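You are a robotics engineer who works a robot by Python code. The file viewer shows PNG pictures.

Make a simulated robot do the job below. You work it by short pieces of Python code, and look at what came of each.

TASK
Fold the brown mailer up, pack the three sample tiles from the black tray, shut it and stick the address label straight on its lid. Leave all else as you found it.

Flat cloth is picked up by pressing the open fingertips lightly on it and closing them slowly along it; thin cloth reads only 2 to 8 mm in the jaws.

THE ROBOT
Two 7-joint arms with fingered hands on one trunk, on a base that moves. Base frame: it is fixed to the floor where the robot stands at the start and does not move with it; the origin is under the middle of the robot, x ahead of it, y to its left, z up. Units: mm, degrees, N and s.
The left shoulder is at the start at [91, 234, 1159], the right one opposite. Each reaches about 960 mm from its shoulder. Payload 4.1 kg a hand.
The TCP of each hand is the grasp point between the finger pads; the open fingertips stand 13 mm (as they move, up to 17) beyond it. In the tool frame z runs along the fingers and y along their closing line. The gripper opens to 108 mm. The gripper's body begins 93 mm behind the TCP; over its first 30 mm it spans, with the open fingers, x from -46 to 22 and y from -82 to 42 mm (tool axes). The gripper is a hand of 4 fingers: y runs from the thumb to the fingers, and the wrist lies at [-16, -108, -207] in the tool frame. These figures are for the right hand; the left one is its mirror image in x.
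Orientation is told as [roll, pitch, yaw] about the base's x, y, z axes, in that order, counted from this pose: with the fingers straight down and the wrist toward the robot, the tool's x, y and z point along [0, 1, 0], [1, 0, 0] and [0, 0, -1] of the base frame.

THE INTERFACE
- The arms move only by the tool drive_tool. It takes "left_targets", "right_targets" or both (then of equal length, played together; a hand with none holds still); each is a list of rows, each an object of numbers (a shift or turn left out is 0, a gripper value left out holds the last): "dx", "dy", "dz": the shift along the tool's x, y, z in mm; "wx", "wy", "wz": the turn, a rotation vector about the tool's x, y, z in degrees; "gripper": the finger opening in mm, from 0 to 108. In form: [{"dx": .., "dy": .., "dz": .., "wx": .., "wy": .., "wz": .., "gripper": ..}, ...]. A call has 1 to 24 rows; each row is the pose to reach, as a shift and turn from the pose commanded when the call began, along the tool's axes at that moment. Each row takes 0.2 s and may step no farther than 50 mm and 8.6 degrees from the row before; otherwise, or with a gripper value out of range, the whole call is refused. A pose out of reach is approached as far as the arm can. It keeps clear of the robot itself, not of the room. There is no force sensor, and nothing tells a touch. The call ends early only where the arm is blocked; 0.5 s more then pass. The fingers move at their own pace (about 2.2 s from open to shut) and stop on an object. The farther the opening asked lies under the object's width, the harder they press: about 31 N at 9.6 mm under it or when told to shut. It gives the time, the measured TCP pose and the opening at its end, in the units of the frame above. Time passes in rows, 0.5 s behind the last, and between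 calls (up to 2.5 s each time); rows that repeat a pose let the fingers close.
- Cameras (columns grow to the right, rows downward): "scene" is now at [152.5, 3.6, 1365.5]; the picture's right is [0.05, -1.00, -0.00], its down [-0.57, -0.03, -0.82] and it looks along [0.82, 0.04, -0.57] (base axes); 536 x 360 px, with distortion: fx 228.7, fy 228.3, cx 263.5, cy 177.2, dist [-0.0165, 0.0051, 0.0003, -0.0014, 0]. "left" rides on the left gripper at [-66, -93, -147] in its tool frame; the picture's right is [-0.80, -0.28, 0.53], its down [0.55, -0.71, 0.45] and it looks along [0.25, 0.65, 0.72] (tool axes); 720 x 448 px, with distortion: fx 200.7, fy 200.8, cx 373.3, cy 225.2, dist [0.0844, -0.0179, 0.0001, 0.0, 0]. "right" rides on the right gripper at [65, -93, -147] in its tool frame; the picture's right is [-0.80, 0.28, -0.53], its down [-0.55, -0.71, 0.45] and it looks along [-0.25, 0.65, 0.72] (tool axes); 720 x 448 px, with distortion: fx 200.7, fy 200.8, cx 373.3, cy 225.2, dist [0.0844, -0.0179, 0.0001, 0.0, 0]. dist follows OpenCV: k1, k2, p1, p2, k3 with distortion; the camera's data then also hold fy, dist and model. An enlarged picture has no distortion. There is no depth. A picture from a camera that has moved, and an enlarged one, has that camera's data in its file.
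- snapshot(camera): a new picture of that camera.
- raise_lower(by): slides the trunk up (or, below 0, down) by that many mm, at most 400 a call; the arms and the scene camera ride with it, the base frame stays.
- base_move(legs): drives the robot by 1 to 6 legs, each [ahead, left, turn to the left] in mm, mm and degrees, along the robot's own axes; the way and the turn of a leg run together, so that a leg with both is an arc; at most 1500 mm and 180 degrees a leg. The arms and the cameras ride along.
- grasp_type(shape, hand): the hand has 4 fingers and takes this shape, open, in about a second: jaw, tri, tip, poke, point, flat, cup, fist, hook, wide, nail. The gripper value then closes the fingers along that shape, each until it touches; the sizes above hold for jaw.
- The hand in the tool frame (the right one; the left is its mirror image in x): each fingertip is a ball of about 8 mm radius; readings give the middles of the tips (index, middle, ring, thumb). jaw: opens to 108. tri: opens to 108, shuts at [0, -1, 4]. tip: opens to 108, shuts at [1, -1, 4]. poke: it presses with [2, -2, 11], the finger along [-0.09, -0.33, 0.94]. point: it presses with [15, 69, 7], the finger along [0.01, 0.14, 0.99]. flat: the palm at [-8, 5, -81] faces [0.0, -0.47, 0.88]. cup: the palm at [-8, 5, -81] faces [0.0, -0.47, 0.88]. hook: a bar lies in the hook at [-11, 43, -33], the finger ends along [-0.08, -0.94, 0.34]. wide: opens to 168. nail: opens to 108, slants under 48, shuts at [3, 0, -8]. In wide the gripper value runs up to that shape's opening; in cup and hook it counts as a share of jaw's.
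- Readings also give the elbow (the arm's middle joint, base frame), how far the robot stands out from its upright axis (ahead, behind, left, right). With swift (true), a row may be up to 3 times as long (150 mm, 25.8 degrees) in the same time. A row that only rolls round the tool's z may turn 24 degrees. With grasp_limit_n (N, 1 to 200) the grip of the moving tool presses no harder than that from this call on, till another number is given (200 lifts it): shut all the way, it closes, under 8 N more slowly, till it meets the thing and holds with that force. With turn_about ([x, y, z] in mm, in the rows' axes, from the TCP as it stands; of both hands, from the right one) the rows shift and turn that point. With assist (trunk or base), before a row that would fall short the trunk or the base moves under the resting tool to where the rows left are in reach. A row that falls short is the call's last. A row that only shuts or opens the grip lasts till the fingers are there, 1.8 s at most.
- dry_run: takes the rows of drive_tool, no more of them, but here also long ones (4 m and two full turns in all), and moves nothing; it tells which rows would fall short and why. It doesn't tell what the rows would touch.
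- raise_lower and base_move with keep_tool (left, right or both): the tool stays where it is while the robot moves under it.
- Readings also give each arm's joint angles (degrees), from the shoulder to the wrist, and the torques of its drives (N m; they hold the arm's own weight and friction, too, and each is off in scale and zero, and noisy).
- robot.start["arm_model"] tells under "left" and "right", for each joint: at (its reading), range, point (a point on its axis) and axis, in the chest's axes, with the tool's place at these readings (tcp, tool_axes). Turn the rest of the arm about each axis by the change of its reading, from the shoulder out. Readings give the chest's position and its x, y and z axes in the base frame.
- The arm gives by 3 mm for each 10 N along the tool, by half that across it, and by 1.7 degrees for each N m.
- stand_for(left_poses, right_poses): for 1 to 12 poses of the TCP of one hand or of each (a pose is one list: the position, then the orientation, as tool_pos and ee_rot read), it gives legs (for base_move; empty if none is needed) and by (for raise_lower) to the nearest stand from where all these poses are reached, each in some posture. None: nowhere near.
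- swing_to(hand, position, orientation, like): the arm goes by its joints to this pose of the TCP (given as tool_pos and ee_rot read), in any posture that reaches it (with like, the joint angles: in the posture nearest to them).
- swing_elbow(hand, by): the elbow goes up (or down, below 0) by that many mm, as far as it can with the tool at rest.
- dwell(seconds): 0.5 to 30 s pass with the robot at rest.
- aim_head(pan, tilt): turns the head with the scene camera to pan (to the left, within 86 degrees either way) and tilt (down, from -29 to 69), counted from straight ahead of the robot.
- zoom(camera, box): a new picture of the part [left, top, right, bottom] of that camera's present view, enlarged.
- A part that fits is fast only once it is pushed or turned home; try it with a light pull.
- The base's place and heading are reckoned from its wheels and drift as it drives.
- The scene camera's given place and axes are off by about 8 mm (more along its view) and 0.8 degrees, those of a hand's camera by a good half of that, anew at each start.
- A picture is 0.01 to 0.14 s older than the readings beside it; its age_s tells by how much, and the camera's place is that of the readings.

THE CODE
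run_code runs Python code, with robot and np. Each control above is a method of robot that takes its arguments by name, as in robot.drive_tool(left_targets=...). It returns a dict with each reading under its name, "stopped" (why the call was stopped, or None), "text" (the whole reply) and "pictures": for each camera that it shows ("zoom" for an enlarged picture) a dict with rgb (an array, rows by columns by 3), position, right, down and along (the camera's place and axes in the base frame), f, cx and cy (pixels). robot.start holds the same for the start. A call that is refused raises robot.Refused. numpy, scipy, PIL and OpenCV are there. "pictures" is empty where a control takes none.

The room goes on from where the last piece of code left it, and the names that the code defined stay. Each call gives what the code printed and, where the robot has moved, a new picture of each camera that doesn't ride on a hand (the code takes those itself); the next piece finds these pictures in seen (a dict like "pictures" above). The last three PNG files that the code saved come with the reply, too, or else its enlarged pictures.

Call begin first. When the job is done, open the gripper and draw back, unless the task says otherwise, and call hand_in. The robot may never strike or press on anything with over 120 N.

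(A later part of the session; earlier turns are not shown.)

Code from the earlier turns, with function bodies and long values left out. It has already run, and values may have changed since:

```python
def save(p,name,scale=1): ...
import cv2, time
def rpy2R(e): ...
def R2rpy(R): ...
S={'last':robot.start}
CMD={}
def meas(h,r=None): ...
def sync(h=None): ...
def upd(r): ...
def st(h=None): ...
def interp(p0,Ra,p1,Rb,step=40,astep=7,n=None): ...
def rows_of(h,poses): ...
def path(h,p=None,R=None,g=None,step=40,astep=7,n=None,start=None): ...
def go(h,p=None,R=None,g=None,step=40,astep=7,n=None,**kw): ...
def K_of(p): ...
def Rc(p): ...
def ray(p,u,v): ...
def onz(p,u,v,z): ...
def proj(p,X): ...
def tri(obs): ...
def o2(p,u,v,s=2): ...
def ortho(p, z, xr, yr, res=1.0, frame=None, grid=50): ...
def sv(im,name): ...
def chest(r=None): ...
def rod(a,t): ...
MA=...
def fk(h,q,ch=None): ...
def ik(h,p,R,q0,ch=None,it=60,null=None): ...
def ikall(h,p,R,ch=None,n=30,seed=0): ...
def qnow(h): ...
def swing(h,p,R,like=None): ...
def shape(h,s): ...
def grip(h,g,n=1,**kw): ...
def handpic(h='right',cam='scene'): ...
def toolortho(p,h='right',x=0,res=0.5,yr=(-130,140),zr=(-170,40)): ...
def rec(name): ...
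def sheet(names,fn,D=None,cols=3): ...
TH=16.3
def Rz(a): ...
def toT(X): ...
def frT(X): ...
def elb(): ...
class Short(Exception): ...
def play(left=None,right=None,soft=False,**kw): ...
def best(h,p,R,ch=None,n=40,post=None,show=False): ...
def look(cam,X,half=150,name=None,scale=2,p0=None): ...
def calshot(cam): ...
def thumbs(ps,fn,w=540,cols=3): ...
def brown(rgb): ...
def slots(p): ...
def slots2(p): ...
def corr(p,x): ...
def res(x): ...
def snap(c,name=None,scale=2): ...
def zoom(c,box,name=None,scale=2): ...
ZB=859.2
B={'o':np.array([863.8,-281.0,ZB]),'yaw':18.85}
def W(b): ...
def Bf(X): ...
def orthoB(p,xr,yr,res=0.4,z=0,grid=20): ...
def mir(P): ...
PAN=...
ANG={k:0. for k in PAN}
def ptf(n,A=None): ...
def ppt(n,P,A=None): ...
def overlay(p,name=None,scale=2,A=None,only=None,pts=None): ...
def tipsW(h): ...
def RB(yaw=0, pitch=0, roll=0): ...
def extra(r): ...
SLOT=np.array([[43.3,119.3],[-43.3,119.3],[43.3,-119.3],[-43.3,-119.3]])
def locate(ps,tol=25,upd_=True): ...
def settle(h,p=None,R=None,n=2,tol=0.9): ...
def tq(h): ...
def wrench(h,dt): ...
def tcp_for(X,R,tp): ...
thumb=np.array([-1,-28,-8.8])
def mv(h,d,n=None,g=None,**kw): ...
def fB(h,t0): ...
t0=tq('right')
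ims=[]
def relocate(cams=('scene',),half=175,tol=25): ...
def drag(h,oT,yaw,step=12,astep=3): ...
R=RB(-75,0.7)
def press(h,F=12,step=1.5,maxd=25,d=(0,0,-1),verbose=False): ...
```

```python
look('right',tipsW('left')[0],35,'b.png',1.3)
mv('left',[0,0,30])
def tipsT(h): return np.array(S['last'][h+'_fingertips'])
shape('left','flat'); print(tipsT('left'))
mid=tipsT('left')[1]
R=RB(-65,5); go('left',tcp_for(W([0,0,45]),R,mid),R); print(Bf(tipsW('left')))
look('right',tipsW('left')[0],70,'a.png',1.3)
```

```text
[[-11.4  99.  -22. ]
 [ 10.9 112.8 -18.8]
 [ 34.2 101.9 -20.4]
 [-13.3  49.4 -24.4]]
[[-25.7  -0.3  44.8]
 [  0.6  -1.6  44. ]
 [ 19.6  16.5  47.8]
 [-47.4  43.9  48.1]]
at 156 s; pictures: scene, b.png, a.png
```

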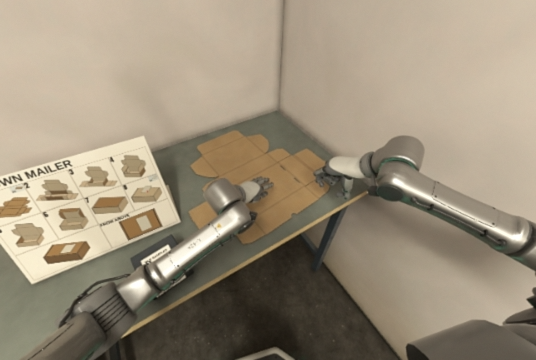

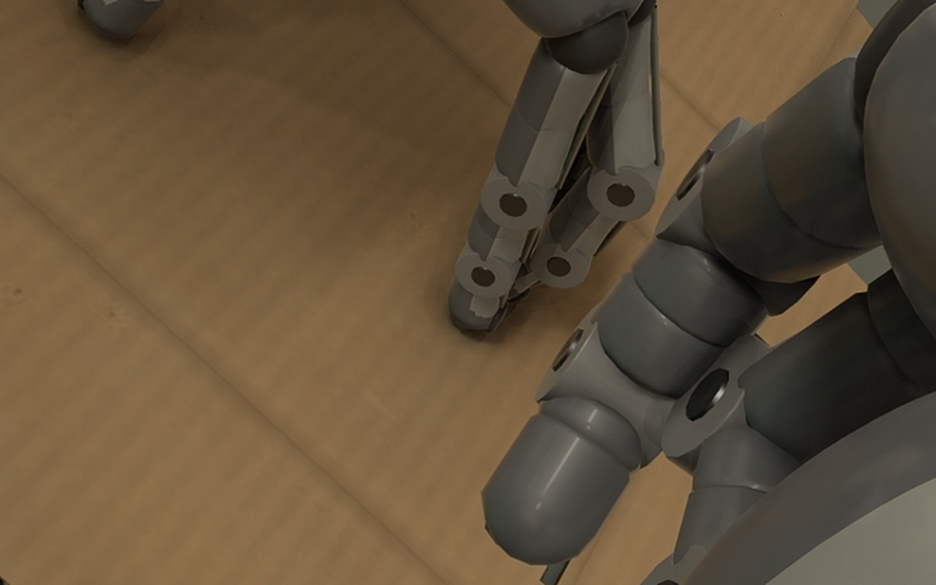

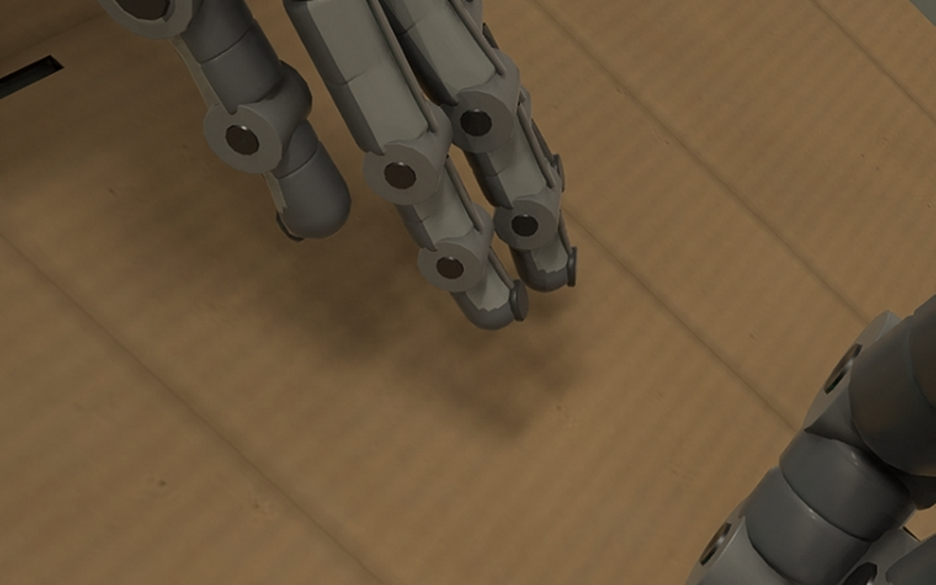

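```python
R=RB(-65,9); settle('left',tcp_for(W([0,0,16]),R,mid),R); elb(); t0L=tq('left')
press('left',9,verbose=True)
o0=B['o'].copy()
for i in range(3):
    mv('left',[-10,0,0]); print(Bf(meas('left')[0]),fB('left',t0L),Bf(tipsW('left'))[:,2])
ps=relocate(('scene','left'),tol=35); print(toT(B['o']),toT(B['o']-o0))
overlay(look('scene',W([60,0,0]),330),'a.png',2)
```

```text
elbows T: L [ 495.9   19.5 1018.9] R [  99.  -722.2 1154.7] q L [ 31.4   9.6 -56.7  85.1  12.4 -49.2  26.1] q R [  5.2  62.3 -18.  131.   52.1 -58.9  13.5]
[-56.9  95.9 -21.8] [ 0.5 -1.8 -1. ]
[-57.1  94.6 -23.1] [ 1.3 -3.  -1.3]
[-58.4  96.4 -24.9] [-0.  -0.6 -0.5]
[-58.   94.2 -26.2] [ 0.2 -3.5 -3.3]
[-57.6  94.8 -26.8] [ 0.  -2.9 -3.9]
[-56.8  94.1 -27.8] [ 1.4 -1.7 -4.4]
[-58.   93.5 -27.7] [ 0.  -1.7 -6.7]
[-57.5  94.7 -29. ] [ -0.5  -4.  -10.3]
press left [-57.5  94.7 -29. ] cmd [-55.7  93.7 -32.2] f [ -0.5  -4.  -10.3] tips z [12.1 12.7 15.7 13.4]
[-68.   92.9 -28.3] [ -1.3  -4.  -12.2] [10.9 13.3 16.3 12.3]
[-76.9  95.  -27.4] [ -3.8  -2.1 -10.3] [10.9 14.  17.  13.4]
[-86.3  93.6 -28.5] [ -2.1  -4.  -11.4] [ 9.6 12.8 15.8 12.9]
locate 8 [ 855.6 -283.7   22.2] res 12.7
[ 741.6 -512.4  859.2] [-11.2  -0.1   0. ]
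at 165 s; pictures: scene, a.png
```

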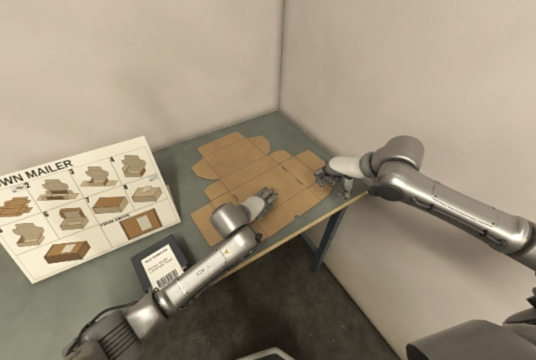

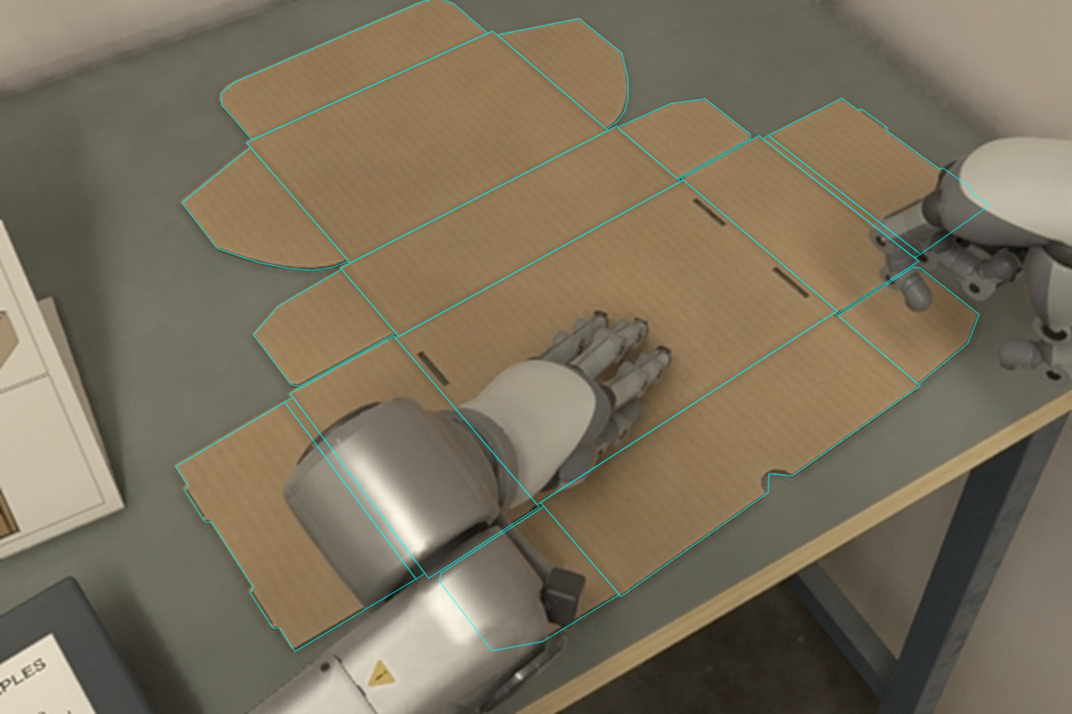

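```python
mv('left',[0,0,20])
R=RB(-65,-10); go('left',tcp_for(W([0,-10,25]),R,mid),R); settle('left',tcp_for(W([0,-10,14]),R,mid),R); t0L=tq('left'); print(Bf(tipsW('left')))
press('left',8,verbose=True)
o0=B['o'].copy()
for i in range(3):
    mv('left',[-10,0,0]); print(Bf(meas('left')[0]),fB('left',t0L),Bf(tipsW('left'))[:,2])
ps=relocate(('scene','left'),tol=35); print(toT(B['o']),toT(B['o']-o0))
overlay(look('scene',W([60,0,0]),330),'a.png',2)
```

```text
[[-27.4 -10.   18.8]
 [ -0.5 -11.9  16.1]
 [ 19.    5.   22.3]
 [-48.3  30.2  35. ]]
[-58.1  88.8  12.3] [ 0.1 -1.1 -0.9]
[-60.   89.6  12.3] [ 1.7 -2.8 -2.3]
[-58.1  90.2  11.7] [-0.8 -1.5 -0.9]
[-58.8  88.6  10. ] [ 1.3 -1.1 -1.2]
[-59.8  89.7   9.4] [-0.7 -0.4 -1.6]
[-58.5  90.1   8.1] [-0.   0.  -2.8]
[-58.9  89.4   7.2] [ 0.3 -2.  -4.7]
[-58.4  88.6   5.2] [ 1.4 -3.3 -6.7]
[-58.4  88.6   4.8] [ 0.  -0.3 -4.7]
[-57.6  89.5   5.3] [ 0.1 -0.7 -7.3]
[-57.9  87.3   4. ] [-0.3  0.3 -9.8]
press left [-57.9  87.3   4. ] cmd [-58.2  89.   -1.4] f [-0.3  0.3 -9.8] tips z [10.5  9.1 15.  25.9]
[-65.8  87.1   5. ] [-2.4 -1.6 -9.9] [10.8 10.1 15.7 26.8]
[-76.2  87.    4.9] [-4.4  1.1 -8.7] [10.9  8.9 15.6 26.7]
[-86.2  86.7   4.9] [ -4.3  -1.1 -10.3] [12.1  9.1 15.8 26.8]
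locate 6 [ 840.5 -289.7   22. ] res 2.2
[ 725.4 -514.   859.2] [-16.1  -1.6   0. ]
at 177 s; pictures: scene, a.png
```

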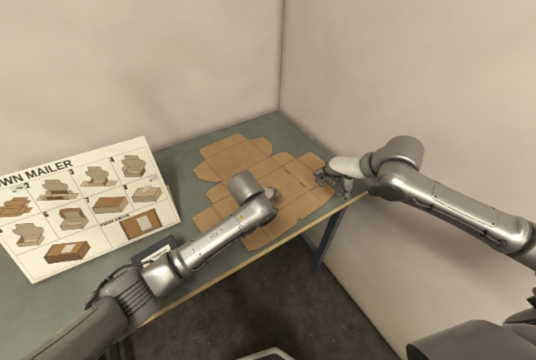

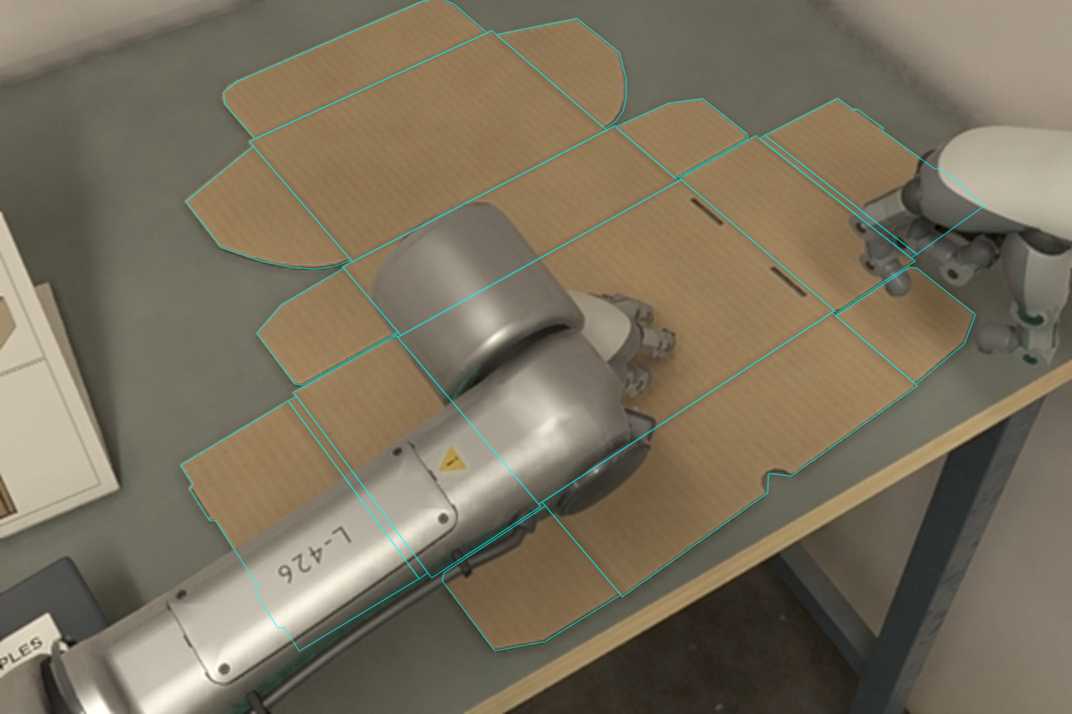

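```python
print(Bf(tipsW('left')))
drag('left',[685,-512],18.5,step=8,astep=1.5); ps=relocate(('scene','left'),tol=35); print(toT(B['o'])); print(Bf(tipsW('left')),fB('left',t0L))
drag('left',[640,-510],TH,step=8,astep=1.5); ps=relocate(('scene','left'),tol=35); print(toT(B['o'])); print(Bf(tipsW('left')),fB('left',t0L)); elb()
overlay(look('scene',W([60,0,0]),330),'a.png',2)
```

```text
[[-36.8 -10.7  12.1]
 [-10.1 -14.3   9.1]
 [  9.    4.3  15.8]
 [-58.9  28.7  26.8]]
locate 6 [ 817.9 -294.4   20.4] res 2.8
[ 702.4 -512.2  859.2]
[[-56.4  -8.3  11.3]
 [-29.4 -11.6   8.2]
 [-10.3   6.1  15.2]
 [-77.4  32.7  25.9]] [ -5.2  -2.9 -11.9]
locate 3 [ 773.3 -308.6   13.3] res 30.6
[ 655.6 -513.2  859.2]
[[-70.8  -3.9  10.4]
 [-42.9  -6.7   8.3]
 [-24.5  11.3  14.9]
 [-92.9  34.   25.8]] [ -7.2  -1.8 -12.7]
elbows T: L [ 486.4   -6.  1017.3] R [  99.  -722.2 1154.7] q L [ 32.8   5.7 -64.4  98.2  18.1 -77.8  29.3] q R [  5.2  62.3 -18.1 130.9  52.1 -58.9  13.4]
at 181 s; pictures: scene, a.png
```

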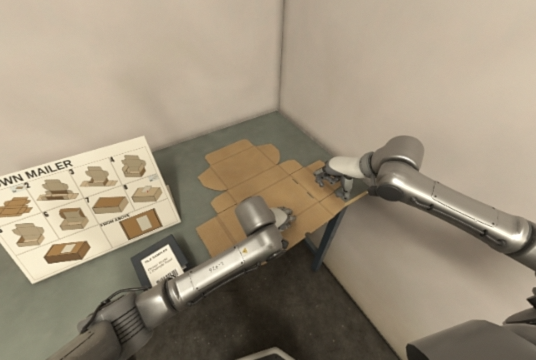

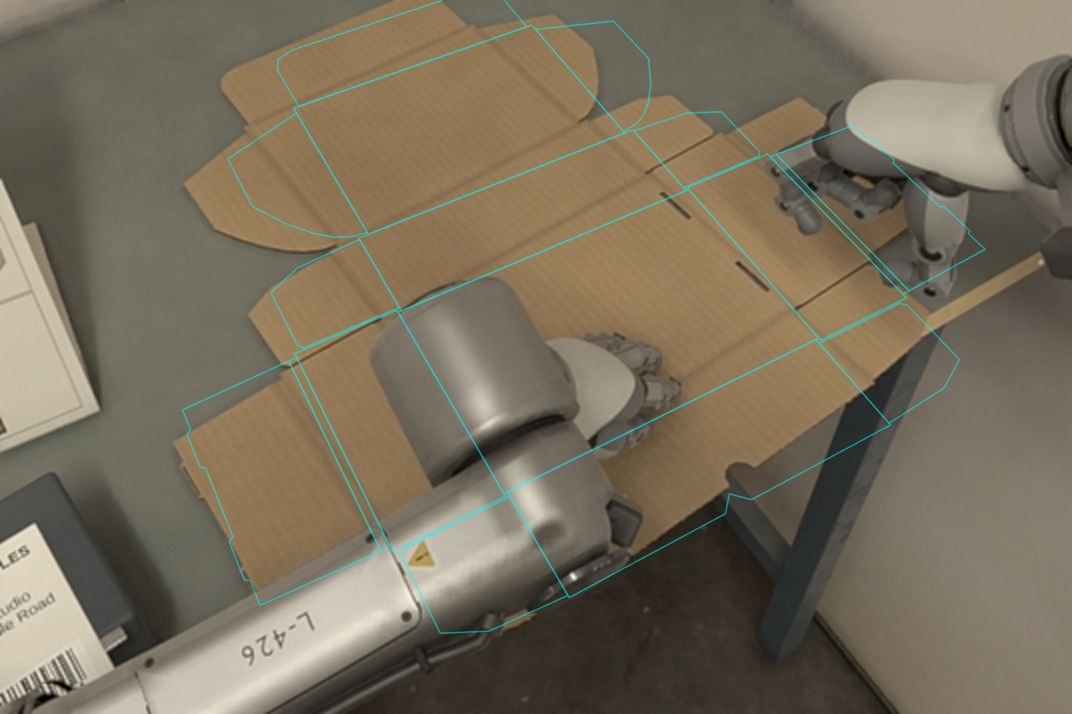

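```python
from scipy.optimize import minimize
def projf(p,X):
    K,D=K_of(p); C=(X-p['position'])@Rc(p); z=np.maximum(C[:,2],1e-3); x=C[:,0]/z;y=C[:,1]/z;r2=x*x+y*y;k=1+D[0]*r2+D[1]*r2*r2
    return np.c_[K[0,0]*x*k+K[0,2],K[1,1]*y*k+K[1,2]],C[:,2]
def edge_samples(ds=5):
    E={}
    for n,(par,hp,ax,P) in PAN.items():
        P=np.array(P,float); pts=[];dirs=[]
        for a,b in zip(P,np.roll(P,-1,0)):
            L=np.linalg.norm(b-a)
            for s in np.arange(ds/2,L,ds): pts.append(a+(b-a)*s/L); dirs.append((b-a)/L)
        if n=='base':
            for s in SLOT:
                for dy in (-2.2,2.2):
                    for dx in np.arange(-15,16,3): pts.append(s+[dx,dy]); dirs.append([1,0])
                for dx in (-16.7,16.7):
                    for k in range(2): pts.append(s+[dx,0]); dirs.append([0,1])
        E[n]=(np.c_[np.array(pts),np.zeros(len(pts))],np.c_[np.array(dirs),np.zeros(len(pts))])
    return E
ES=edge_samples()
from matplotlib.path import Path as _P
```

```text
Traceback (most recent call last):
  File "code36", line 22, in <module>
    from matplotlib.path import Path as _P
ModuleNotFoundError: No module named 'matplotlib'
at 181 s; pictures: none, as the robot has not moved
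```

```python
def inpoly(P,Q):
    P=np.array(P,float); ins=np.zeros(len(Q),bool)
    for a,b in zip(P,np.roll(P,-1,0)):
        if a[1]==b[1]: continue
        ins^=((a[1]>Q[:,1])!=(b[1]>Q[:,1]))&(Q[:,0]<(b[0]-a[0])*(Q[:,1]-a[1])/(b[1]-a[1])+a[0])
    return ins
def visible(p,A):
    c=Bf(p['position']); T={n:ptf(n,A) for n in PAN}; V={}
    for n in PAN:
        X=ES[n][0]@T[n][0].T+T[n][1]; v=np.ones(len(X),bool)
        for m in PAN:
            if m==n: continue
            R,t=T[m]; cl=(c-t)@R; Xl=(X-t)@R
            den=cl[2]-Xl[:,2]; s=cl[2]/np.where(np.abs(den)<1e-6,1e-6,den)
            hit=(s>0)&((1-s)*np.linalg.norm(Xl-cl,axis=1)>3)
            Q=cl+(Xl-cl)*s[:,None]; v&=~(hit&inpoly(PAN[m][3],Q[:,:2]))
        V[n]=v
    return V
def gradmaps(p,sig):
    f=np.log(p['rgb'].astype('f')+8); ch=[f.mean(2)*0.7,(f[...,0]-f[...,2])*1.3]; G=[]
    for c in ch:
        c=cv2.GaussianBlur(c,(0,0),sig); G+= [cv2.Sobel(c,cv2.CV_32F,1,0)/8*sig,cv2.Sobel(c,cv2.CV_32F,0,1)/8*sig]
    return np.stack(G,-1), cv2.dilate((brown(p['rgb'])>0.24).astype(np.uint8),np.ones((7,7),np.uint8))
def fit(ps,keys=('x','y','yaw'),rng=None,only=None,verbose=True,apply=True,nrand=300):
    rng={**{k:(25 if k in('x','y') else 6 if k=='yaw' else 20) for k in keys},**(rng or {})}
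    cur={'x':B['o'][0],'y':B['o'][1],'z':B['o'][2],'yaw':B['yaw'],**ANG}
    x0=np.array([cur[k] for k in keys],float); sc=np.array([rng[k] for k in keys],float); names=list(only or PAN)
    def score(x,GM,V):
        d={**cur,**dict(zip(keys,x))}; A={k:d[k] for k in PAN}; Rw=Rz(d['yaw']); o=np.array([d['x'],d['y'],d['z']]); tot=0
        XX=[];DD=[]
        for n in names:
            R,t=ptf(n,A); XX.append((ES[n][0]@R.T+t)@Rw.T+o); DD.append(ES[n][1]@R.T@Rw.T)
        XX=np.vstack(XX);DD=np.vstack(DD)
        for p,(G,M),v in zip(ps,GM,V):
            uv,z=projf(p,XX[v]); t2=projf(p,XX[v]+DD[v])[0]-uv; t2/=np.linalg.norm(t2,axis=1)[:,None]+1e-9
            ok=(z>20)&(uv[:,0]>1)&(uv[:,1]>1)&(uv[:,0]<G.shape[1]-2)&(uv[:,1]<G.shape[0]-2)
            if ok.sum()==0: continue
            u=uv[ok].astype('f'); g=cv2.remap(G,u[None,:,0],u[None,:,1],cv2.INTER_LINEAR)[0]; t2=t2[ok]
            a=np.hypot(g[:,0]*t2[:,1]-g[:,1]*t2[:,0],g[:,2]*t2[:,1]-g[:,3]*t2[:,0]); b=np.hypot(g[:,0]*t2[:,0]+g[:,1]*t2[:,1],g[:,2]*t2[:,0]+g[:,3]*t2[:,1])
            tot+=(np.tanh(np.maximum(a-1.5*b,0)/0.08)*M[u[:,1].astype(int),u[:,0].astype(int)]).sum()
        return -tot
    def vis(x):
        d={**cur,**dict(zip(keys,x))}; A={k:d[k] for k in PAN}; return [np.concatenate([v[n] for n in names]) for v in [visible(p,A) for p in ps]]
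    x=x0.copy(); rg=np.random.default_rng(0)
    for sig,s in ((3.0,1),(1.6,.2),(1.0,.06)):
        GM=[gradmaps(p,sig) for p in ps]; V=vis(x); fb=score(x,GM,V)
        if s==1:
            pk=[i for i,k in enumerate(keys) if k in('x','y','yaw')]
            if pk:
                for i in range(nrand):
                    y=(x0 if i<nrand*.7 else x).copy(); y[pk]+=sc[pk]*rg.uniform(-1,1,len(pk))*(1 if i<nrand*.7 else .25); f=score(y,GM,V)
                    if f<fb: x,fb=y,f
        for rep in range(2):
            for i in range(len(x)):
                if s==1 and keys[i] in('x','y','yaw'): ss=.2
                else: ss=s
                xs=[x+np.eye(len(x))[i]*sc[i]*ss*a for a in np.linspace(-1,1,21 if ss==1 else 9)]; fs=[score(y,GM,V) for y in xs]; j=int(np.argmin(fs))
                if fs[j]<fb: x,fb=xs[j],fs[j]
    d=dict(zip(keys,x))
    if apply:
        for k,v in d.items():
            if k in 'xyz': B['o']['xyz'.index(k)]=v
            elif k=='yaw': B['yaw']=v
            else: ANG[k]=v
    if verbose: print('fit',{k:round(float(v),1) for k,v in d.items()},'score',round(-fb),'of',sum(v.sum() for v in V),'T',toT(B['o']))
    return d
t=time.time(); B['yaw']=19; B['o']=frT([675,-510,ZB])
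ps=[look('scene',W([60,0,0]),330),snap('right')]; fit(ps); print(time.time()-t)
overlay(ps[0],'a.png',2)
```

```text
fit {'x': 787.0, 'y': -296.4, 'yaw': 20.4} score 807 of 3414 T [ 672.2 -505.4  859.2]
3.5396194458007812
at 181 s; pictures: a.png
```

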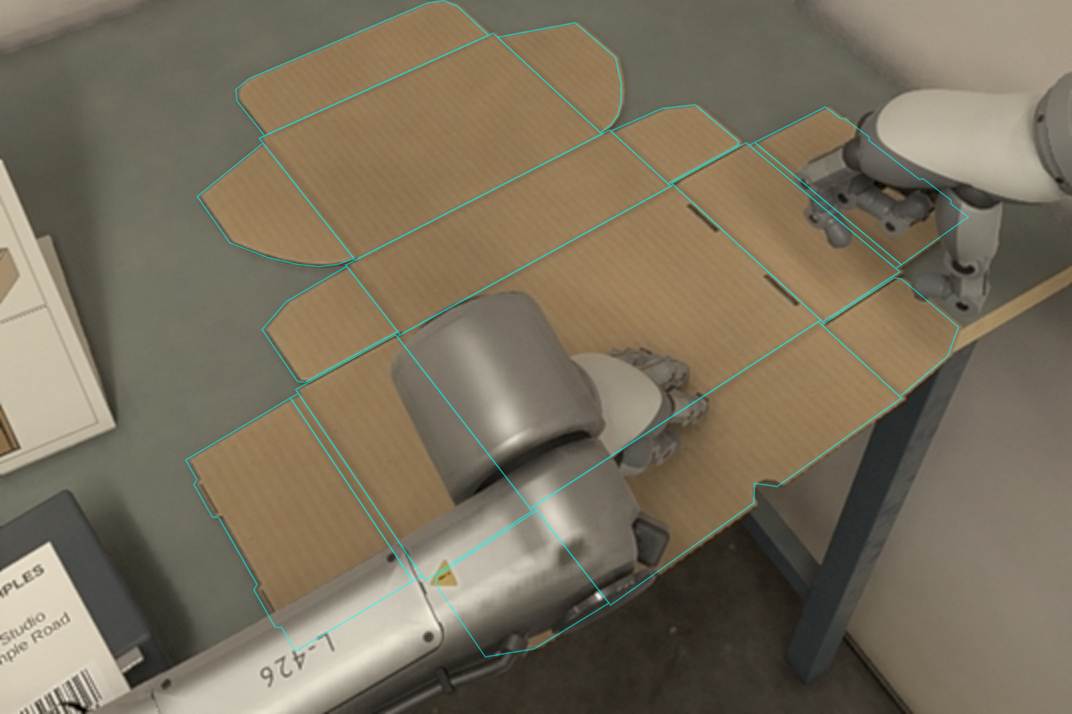

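```python
def hold(h,b,R,tp,F=10,above=40,z0=15):
    go(h,tcp_for(W([b[0],b[1],above]),R,tp),R,step=30,astep=6)
    settle(h,tcp_for(W([b[0],b[1],z0+6]),R,tp),R); mv(h,[0,0,-3])
    t=tq(h); S['t0'+h]=t
    return press(h,F,step=2,maxd=30)
mv('left',[0,0,30])
hold('left',[55,-10],RB(-88,-12,0),mid,F=7); elb()
def dragby(h,duv,dyaw=0,step=6):
    drag(h,toT(B['o'])[:2]+np.array(duv),B['yaw']+dyaw,step=step,astep=1.5)
o=B['o'].copy(); y=B['yaw']; dragby('left',[-48,0],-3); B['o']=(o+B['o'])/2; B['yaw']=y-1
ps=[look('scene',W([60,0,0]),330),snap('right')]; fit(ps); print(Bf(tipsW('left')),fB('left',S['t0left']))
overlay(ps[0],'a.png',2)
```

```text
press left [ 42.7 103.8   9.1] cmd [ 40.1 103.8   7.1] f [-0.1 -0.2 -8.3] tips z [12.   8.6 14.8 28.3]
elbows T: L [ 572.2  -21.6 1093.7] R [  97.5 -725.6 1153.5] q L [ 47.5  10.4 -55.6  78.5  46.7 -68.6  -4.7] q R [  5.1  62.3 -18.  131.   52.1 -58.8  13.4]
fit {'x': 759.5, 'y': -307.3, 'yaw': 19.9} score 896 of 3414 T [ 642.8 -508.1  859.2]
[[ 17.4   0.2  13.1]
 [ 40.8 -14.1   8.3]
 [ 65.4  -5.4  16.1]
 [ 15.   45.7  29.1]] [ -2.4  -1.2 -12.2]
at 192 s; pictures: scene, a.png
```

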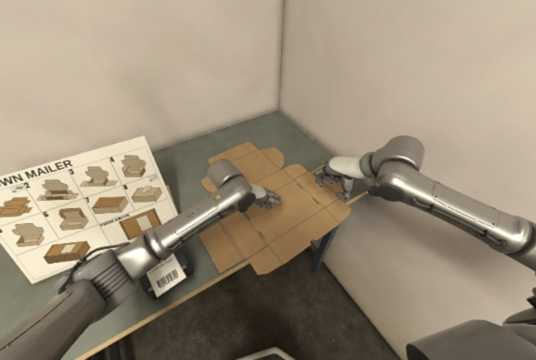

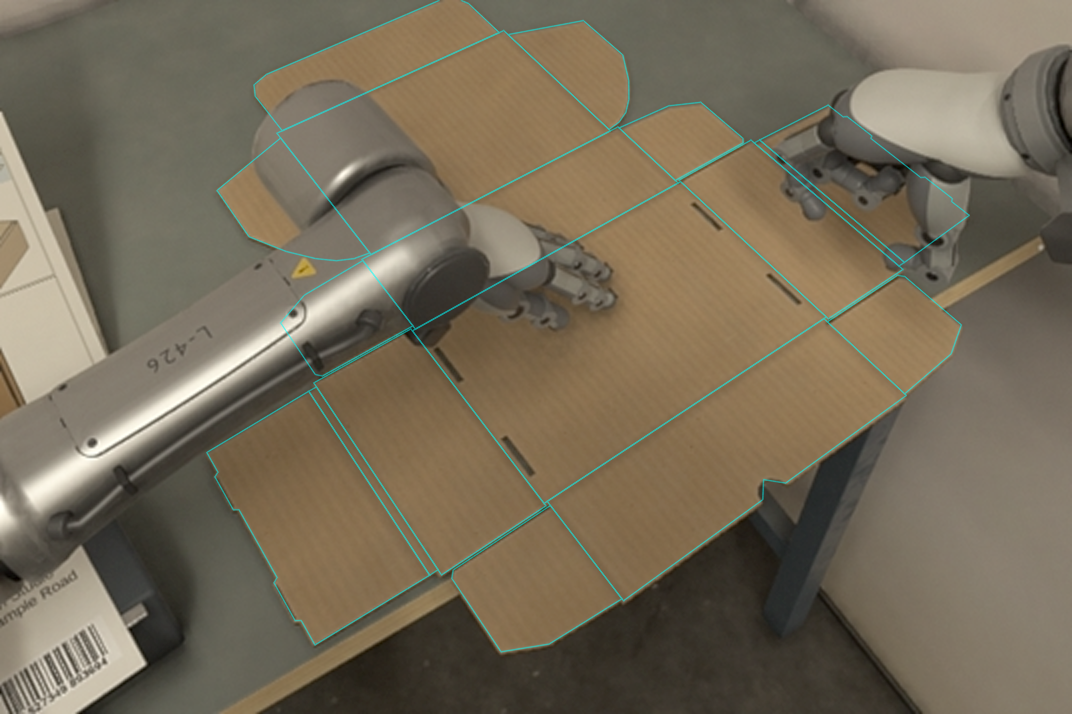

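```python
def simpath(h,poses,q0=None,ch=None,show=True):
    q=qnow(h) if q0 is None else np.array(q0,float); worst=[]
    for ps_ in poses:
        q,e,P=ik(h,ps_[0],ps_[1],q,ch); m=MA[h]
        worst.append((e,np.minimum(q-m['rng'][:,0],m['rng'][:,1]-q).min(),toT(P[3])[1],toT(P[5])[1]))
    w=np.array(worst)
    if show: print(h,'max err',w[:,0].max().round(1),'min margin',w[:,1].min().round(),'elbow v min',w[:,2].min().round(),'wrist v min',w[:,3].min().round(),'q end',q)
    return q,w
def dry(h,poses):
    k=max(1,int(np.ceil(len(poses)/24))); pp=poses[::-1][::k][::-1]
    print(robot.dry_run(**{h+'_targets':rows_of(h,pp)})['text'].split('\n'+h+' fingertips')[0])
def chain(h,way,step=40,astep=7,start=None):
    out=[]; s=start or CMD[h]
    for w in way:
        out+=path(h,w[0],w[1],w[2] if len(w)>2 else None,step,astep,start=s); s=out[-1]
    return out
def onpanel(n,xy,off,A): return ppt(n,[xy[0],xy[1],off],A)
R=RB(12,30)
way=[(tcp_for(W([-215,-35,90]),R,thumb),R),(tcp_for(W([-200,-35,-14]),R,thumb),R),(tcp_for(W([-146,-35,-14]),R,thumb),R)]
arc=[]
for a in range(0,121,10):
    Ra=RB(12,30-a*0.33); arc.append((tcp_for(W(onpanel('F',(-143,-35),-10,{'F':a})),Ra,thumb),Ra))
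P=chain('right',way); simpath('right',P+arc); dry('right',way+arc)
```

```text
right max err 0.1 min margin 8.0 elbow v min -709.0 wrist v min -644.0 q end [ 19.5  40.3 -31.2 113.1  40.  -76.8  13. ]
every row is in reach
at 192 s; pictures: scene
```

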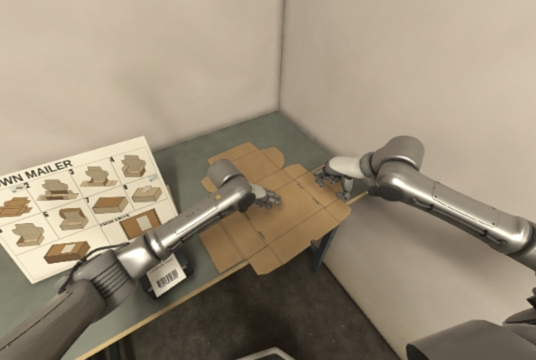

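```python
mv('left',[0,0,-2])
play(right=chain('right',way[:1])); settle('right'); play(right=chain('right',way[1:2],step=20)); settle('right'); print(Bf(tipsW('right'))[[0,3]]); t0=tq('right')
play(right=chain('right',way[2:],step=15))
ims=[]
for a in arc[1:4]:
    play(right=chain('right',[a],step=8)); print(Bf(tipsW('right'))[3],fB('right',t0),fB('left',S['t0left']))
ANG['F']=30
ps=[look('scene',W([-20,0,0]),260),snap('left')]; fit(ps,('x','y','yaw','F'),{'x':8,'y':8,'yaw':3})
overlay(ps[0],'a.png',2);overlay(ps[1],'b.png',2)
```

```text
[[-152.8  -22.9   11.6]
 [-201.3  -35.   -15.5]]
[-147.3  -37.8   -0.6] [ 7.  -0.4  0.3] [ -3.8   1.8 -12.4]
[-145.1  -36.6    9. ] [10.2 -1.   0.7] [ -3.2  -0.4 -14.9]
[-143.8  -38.8   21.2] [11.  -0.4  1.9] [ -2.8  -0.6 -16.5]
fit {'x': 755.6, 'y': -310.7, 'yaw': 20.4, 'F': 24.7} score 566 of 3414 T [ 638.  -510.3  859.2]
at 202 s; pictures: scene, a.png, b.png
```

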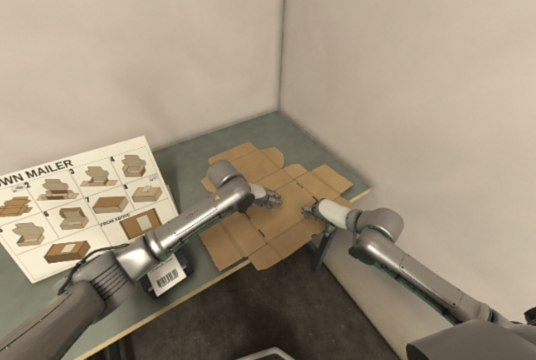

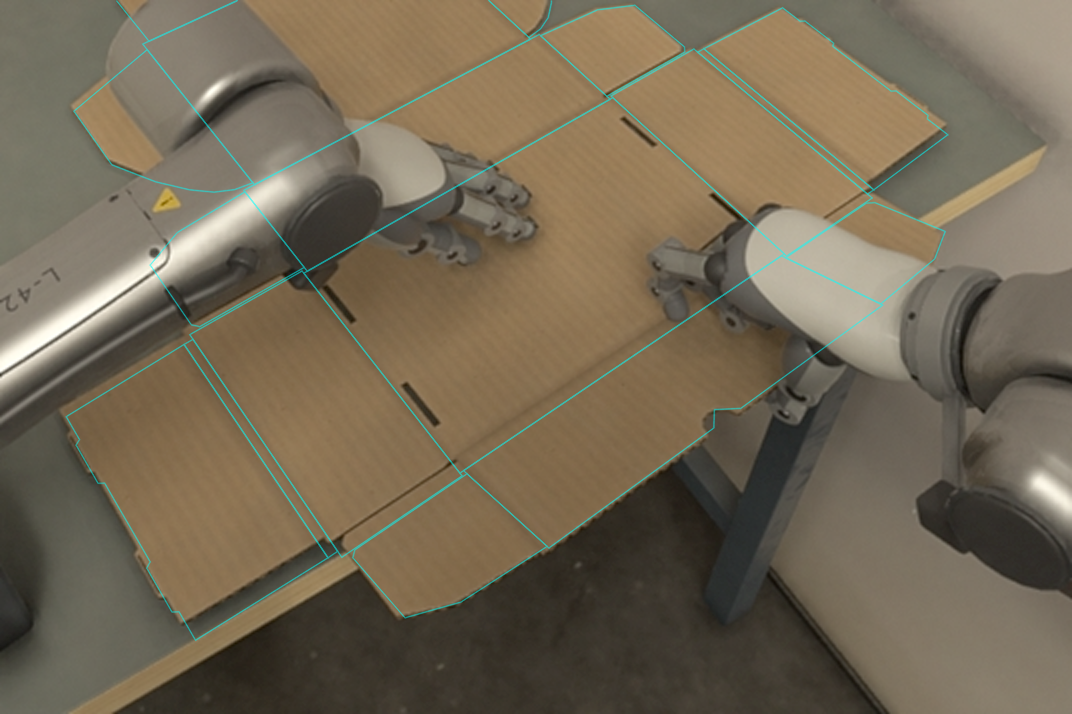

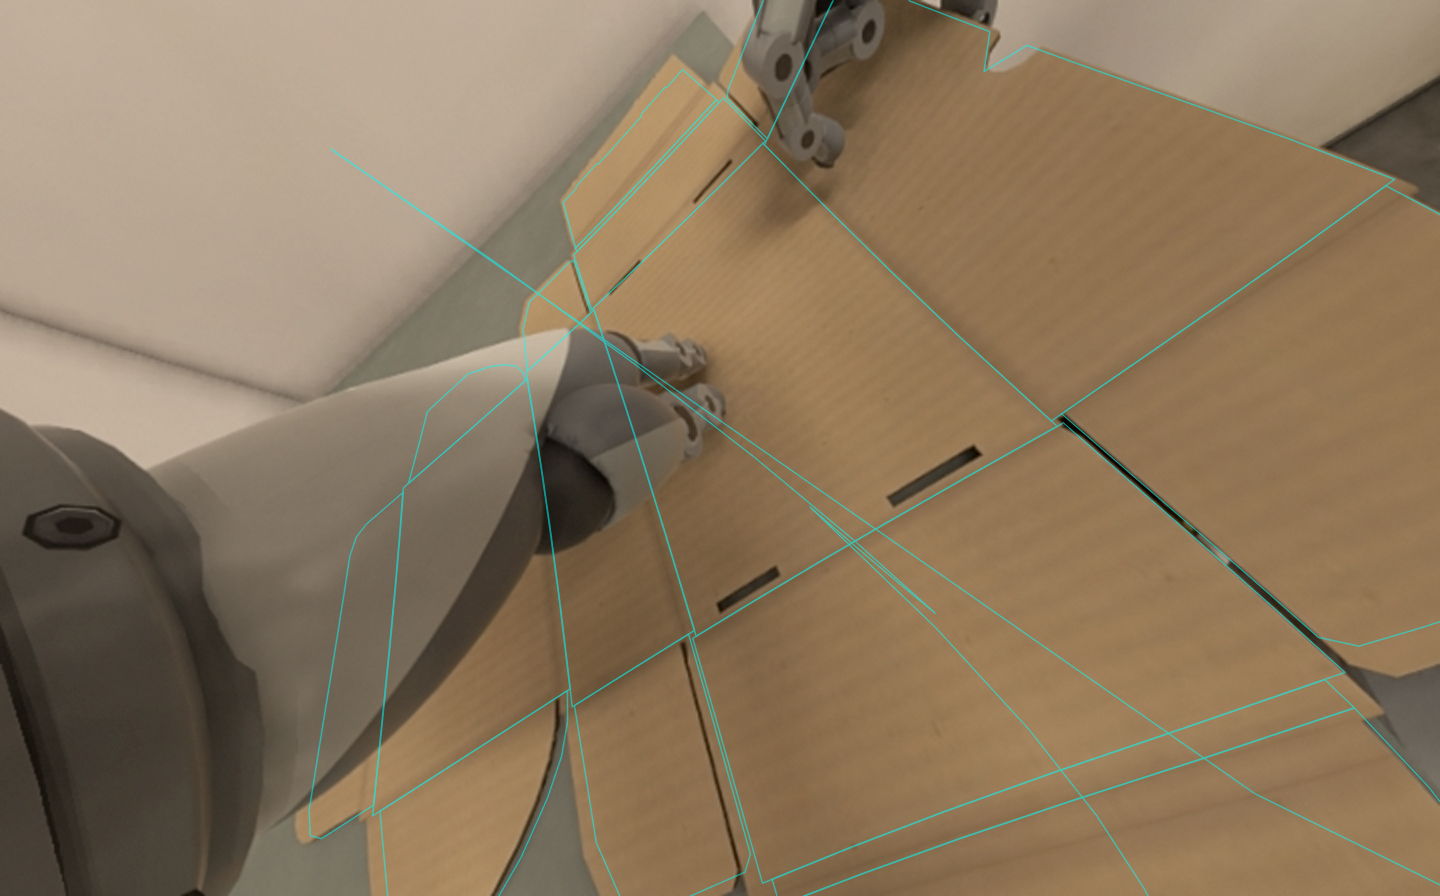

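```python
play(right=chain('right',[arc[2],arc[1],way[2]],step=10))
mv('left',[0,0,25]); ANG['F']=0
ps=[look('scene',W([20,0,0]),300),snap('left')]; fit(ps,('x','y','yaw','F'),{'x':10,'y':10,'yaw':3})
hold('left',[-5,-10],RB(-88,-14,0),mid,F=15,above=25)
arc=[]
for a in range(0,141,10):
    Ra=RB(12,30-a*0.33); arc.append((tcp_for(W(onpanel('F',(-145,-35),-10,{'F':a})),Ra,thumb),Ra))
play(right=chain('right',arc[0:7],step=8))
ANG['F']=58
ps=[look('scene',W([-20,0,0]),260),snap('left')]; fit(ps,('x','y','yaw','F'),{'x':8,'y':8,'yaw':3})
print(Bf(tipsW('right')),fB('left',S['t0left']))
overlay(ps[0],'a.png',2)
```

```text
fit {'x': 757.2, 'y': -307.0, 'yaw': 20.2, 'F': 3.3} score 817 of 3414 T [ 640.6 -507.2  859.2]
press left [-19.  102.6   8.8] cmd [-19.9 103.5   3. ] f [  2.2  -2.2 -17.4] tips z [15.4  7.5 14.3 27.9]
fit {'x': 755.2, 'y': -307.3, 'yaw': 19.6, 'F': 53.8} score 545 of 3367 T [ 638.6 -506.9  859.2]
[[ -69.5  -23.5   57.4]
 [-104.9  -43.1   94.8]
 [-106.9  -60.5  102.4]
 [-122.7  -37.7   48.8]] [  0.9   1.3 -17.1]
at 217 s; pictures: scene, a.png
```

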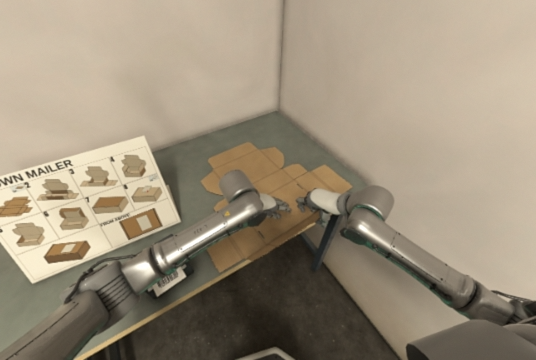

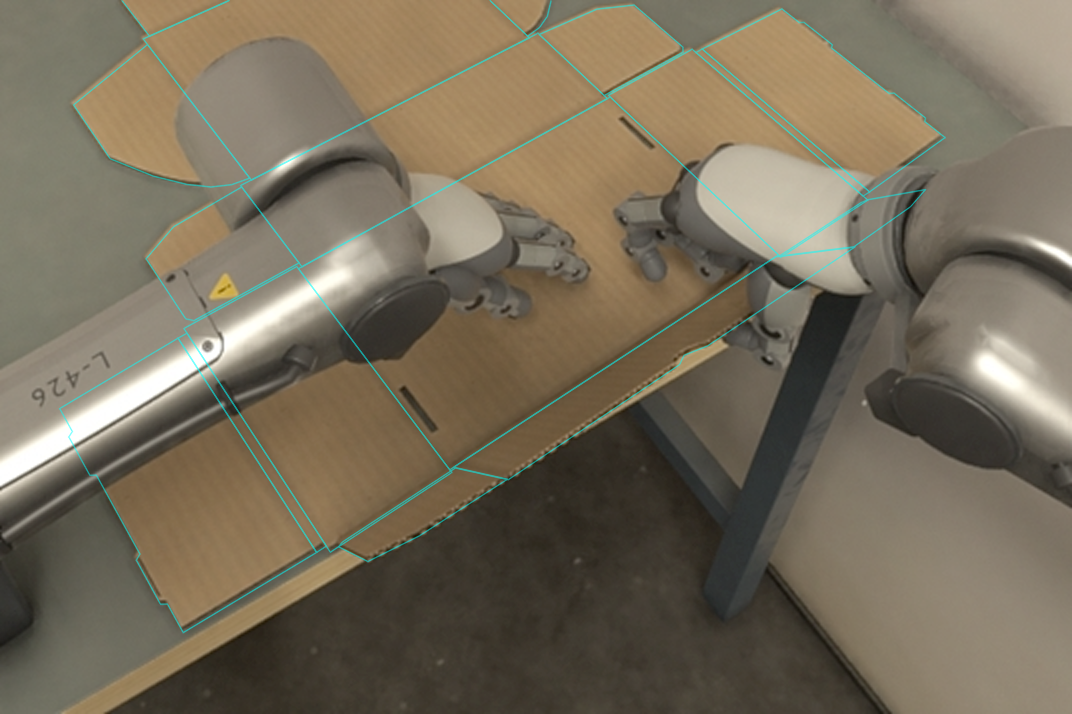

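```python
play(right=chain('right',arc[7:12],step=8))
ANG['F']=108
ps=[look('scene',W([-20,0,0]),260),snap('left')]; fit(ps,('x','y','yaw','F'),{'x':8,'y':8,'yaw':3})
overlay(ps[0],'a.png',2)
play(right=chain('right',arc[10:4:-1],step=12))
ANG['F']=70
ps=[look('scene',W([-20,0,0]),260),snap('left')]; fit(ps,('x','y','yaw','F'),{'x':8,'y':8,'yaw':3,'F':30})
print(Bf(tipsW('right')),fB('left',S['t0left']))
overlay(ps[0],'b.png',2)
```

```text
fit {'x': 755.8, 'y': -305.9, 'yaw': 19.3, 'F': 67.3} score 577 of 3383 T [ 639.6 -505.8  859.2]
fit {'x': 758.9, 'y': -306.4, 'yaw': 19.8, 'F': 60.1} score 659 of 3353 T [ 642.4 -507.1  859.2]
[[ -81.9  -24.9   53.5]
 [-118.9  -44.8   89.2]
 [-121.3  -62.3   96.5]
 [-134.6  -38.8   42.5]] [  1.5   0.8 -17.9]
at 222 s; pictures: scene, a.png, b.png
```

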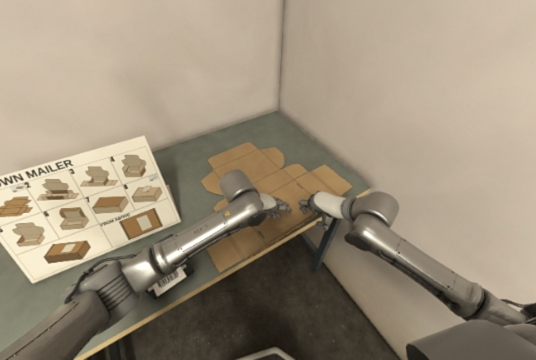

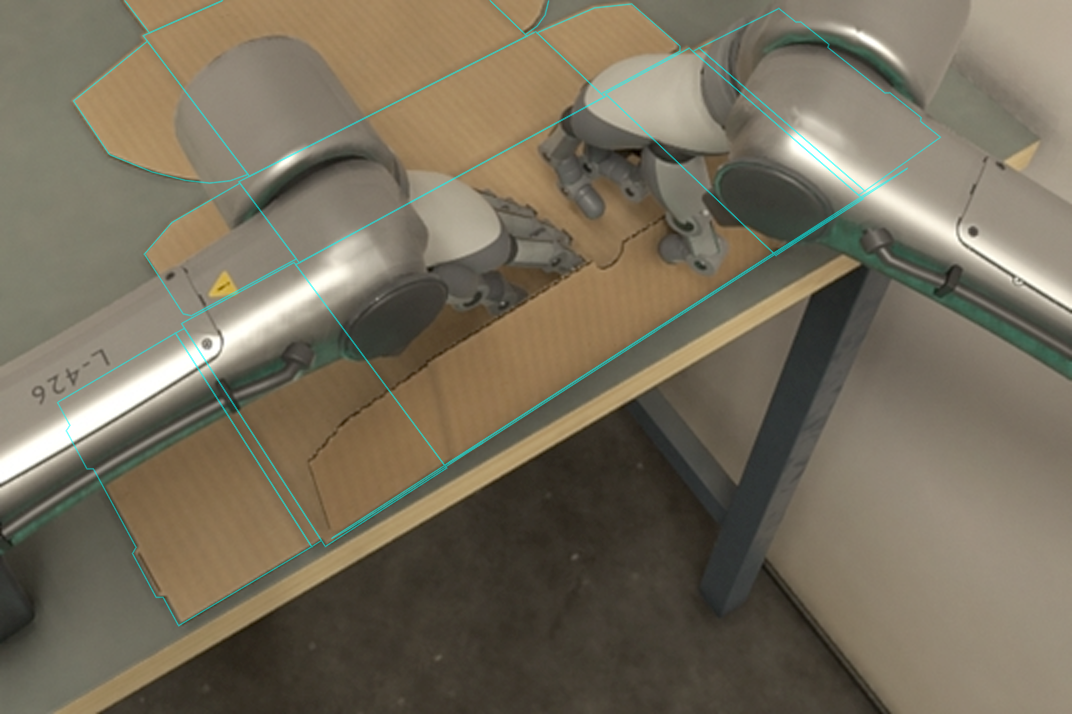

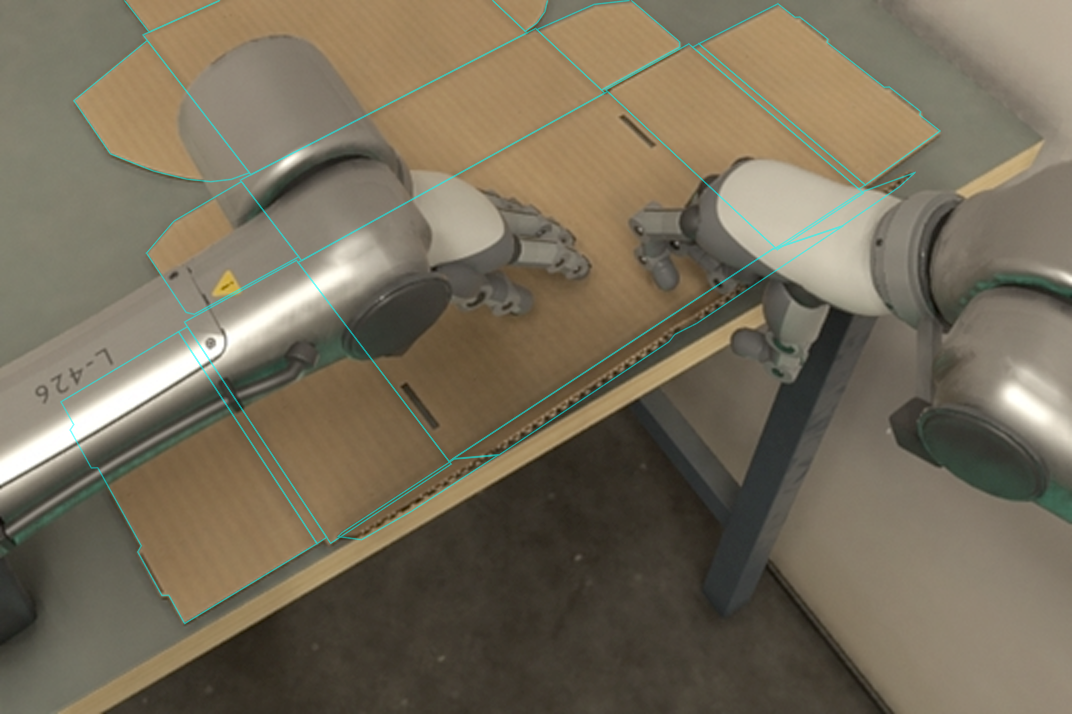

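```python
mv('right',[-8,0,10]); mv('right',[0,0,50]); 
shape('right','poke'); print(tipsT('right'))
mv('left',[0,0,20]); hold('left',[50,-10],RB(-88,-14,0),mid,F=13,above=25)
def angle_from(p,key,panel,xy,uv,lo=-10,hi=190):
    a=np.arange(lo,hi,.5); d=[np.linalg.norm(proj(p,W(ppt(panel,xy,{key:k})))[0]-np.array(uv)) for k in a]; i=int(np.argmin(d)); return a[i],d[i]
ps=[look('right',W([-90,60,30]),150),snap('left')]; ANG['F']=65; fit(ps,('F',),{'F':15},only=['F','eFL','eFR'])
overlay(ps[0],'a.png',2);overlay(ps[1],'b.png',2)
```

```text
[[  2.4   5.7   5.3]
 [-10.7  -3.8 -47.8]
 [-27.1  -8.  -54.1]
 [  5.2  -1.9 -41.4]]
press left [ 34.7 102.8   8.2] cmd [ 35.1 103.5   1. ] f [  0.7  -1.1 -15.4] tips z [14.7  7.  14.  27.2]
fit {'F': 52.8} score 115 of 498 T [ 642.4 -507.1  859.2]
at 236 s; pictures: scene, a.png, b.png
```

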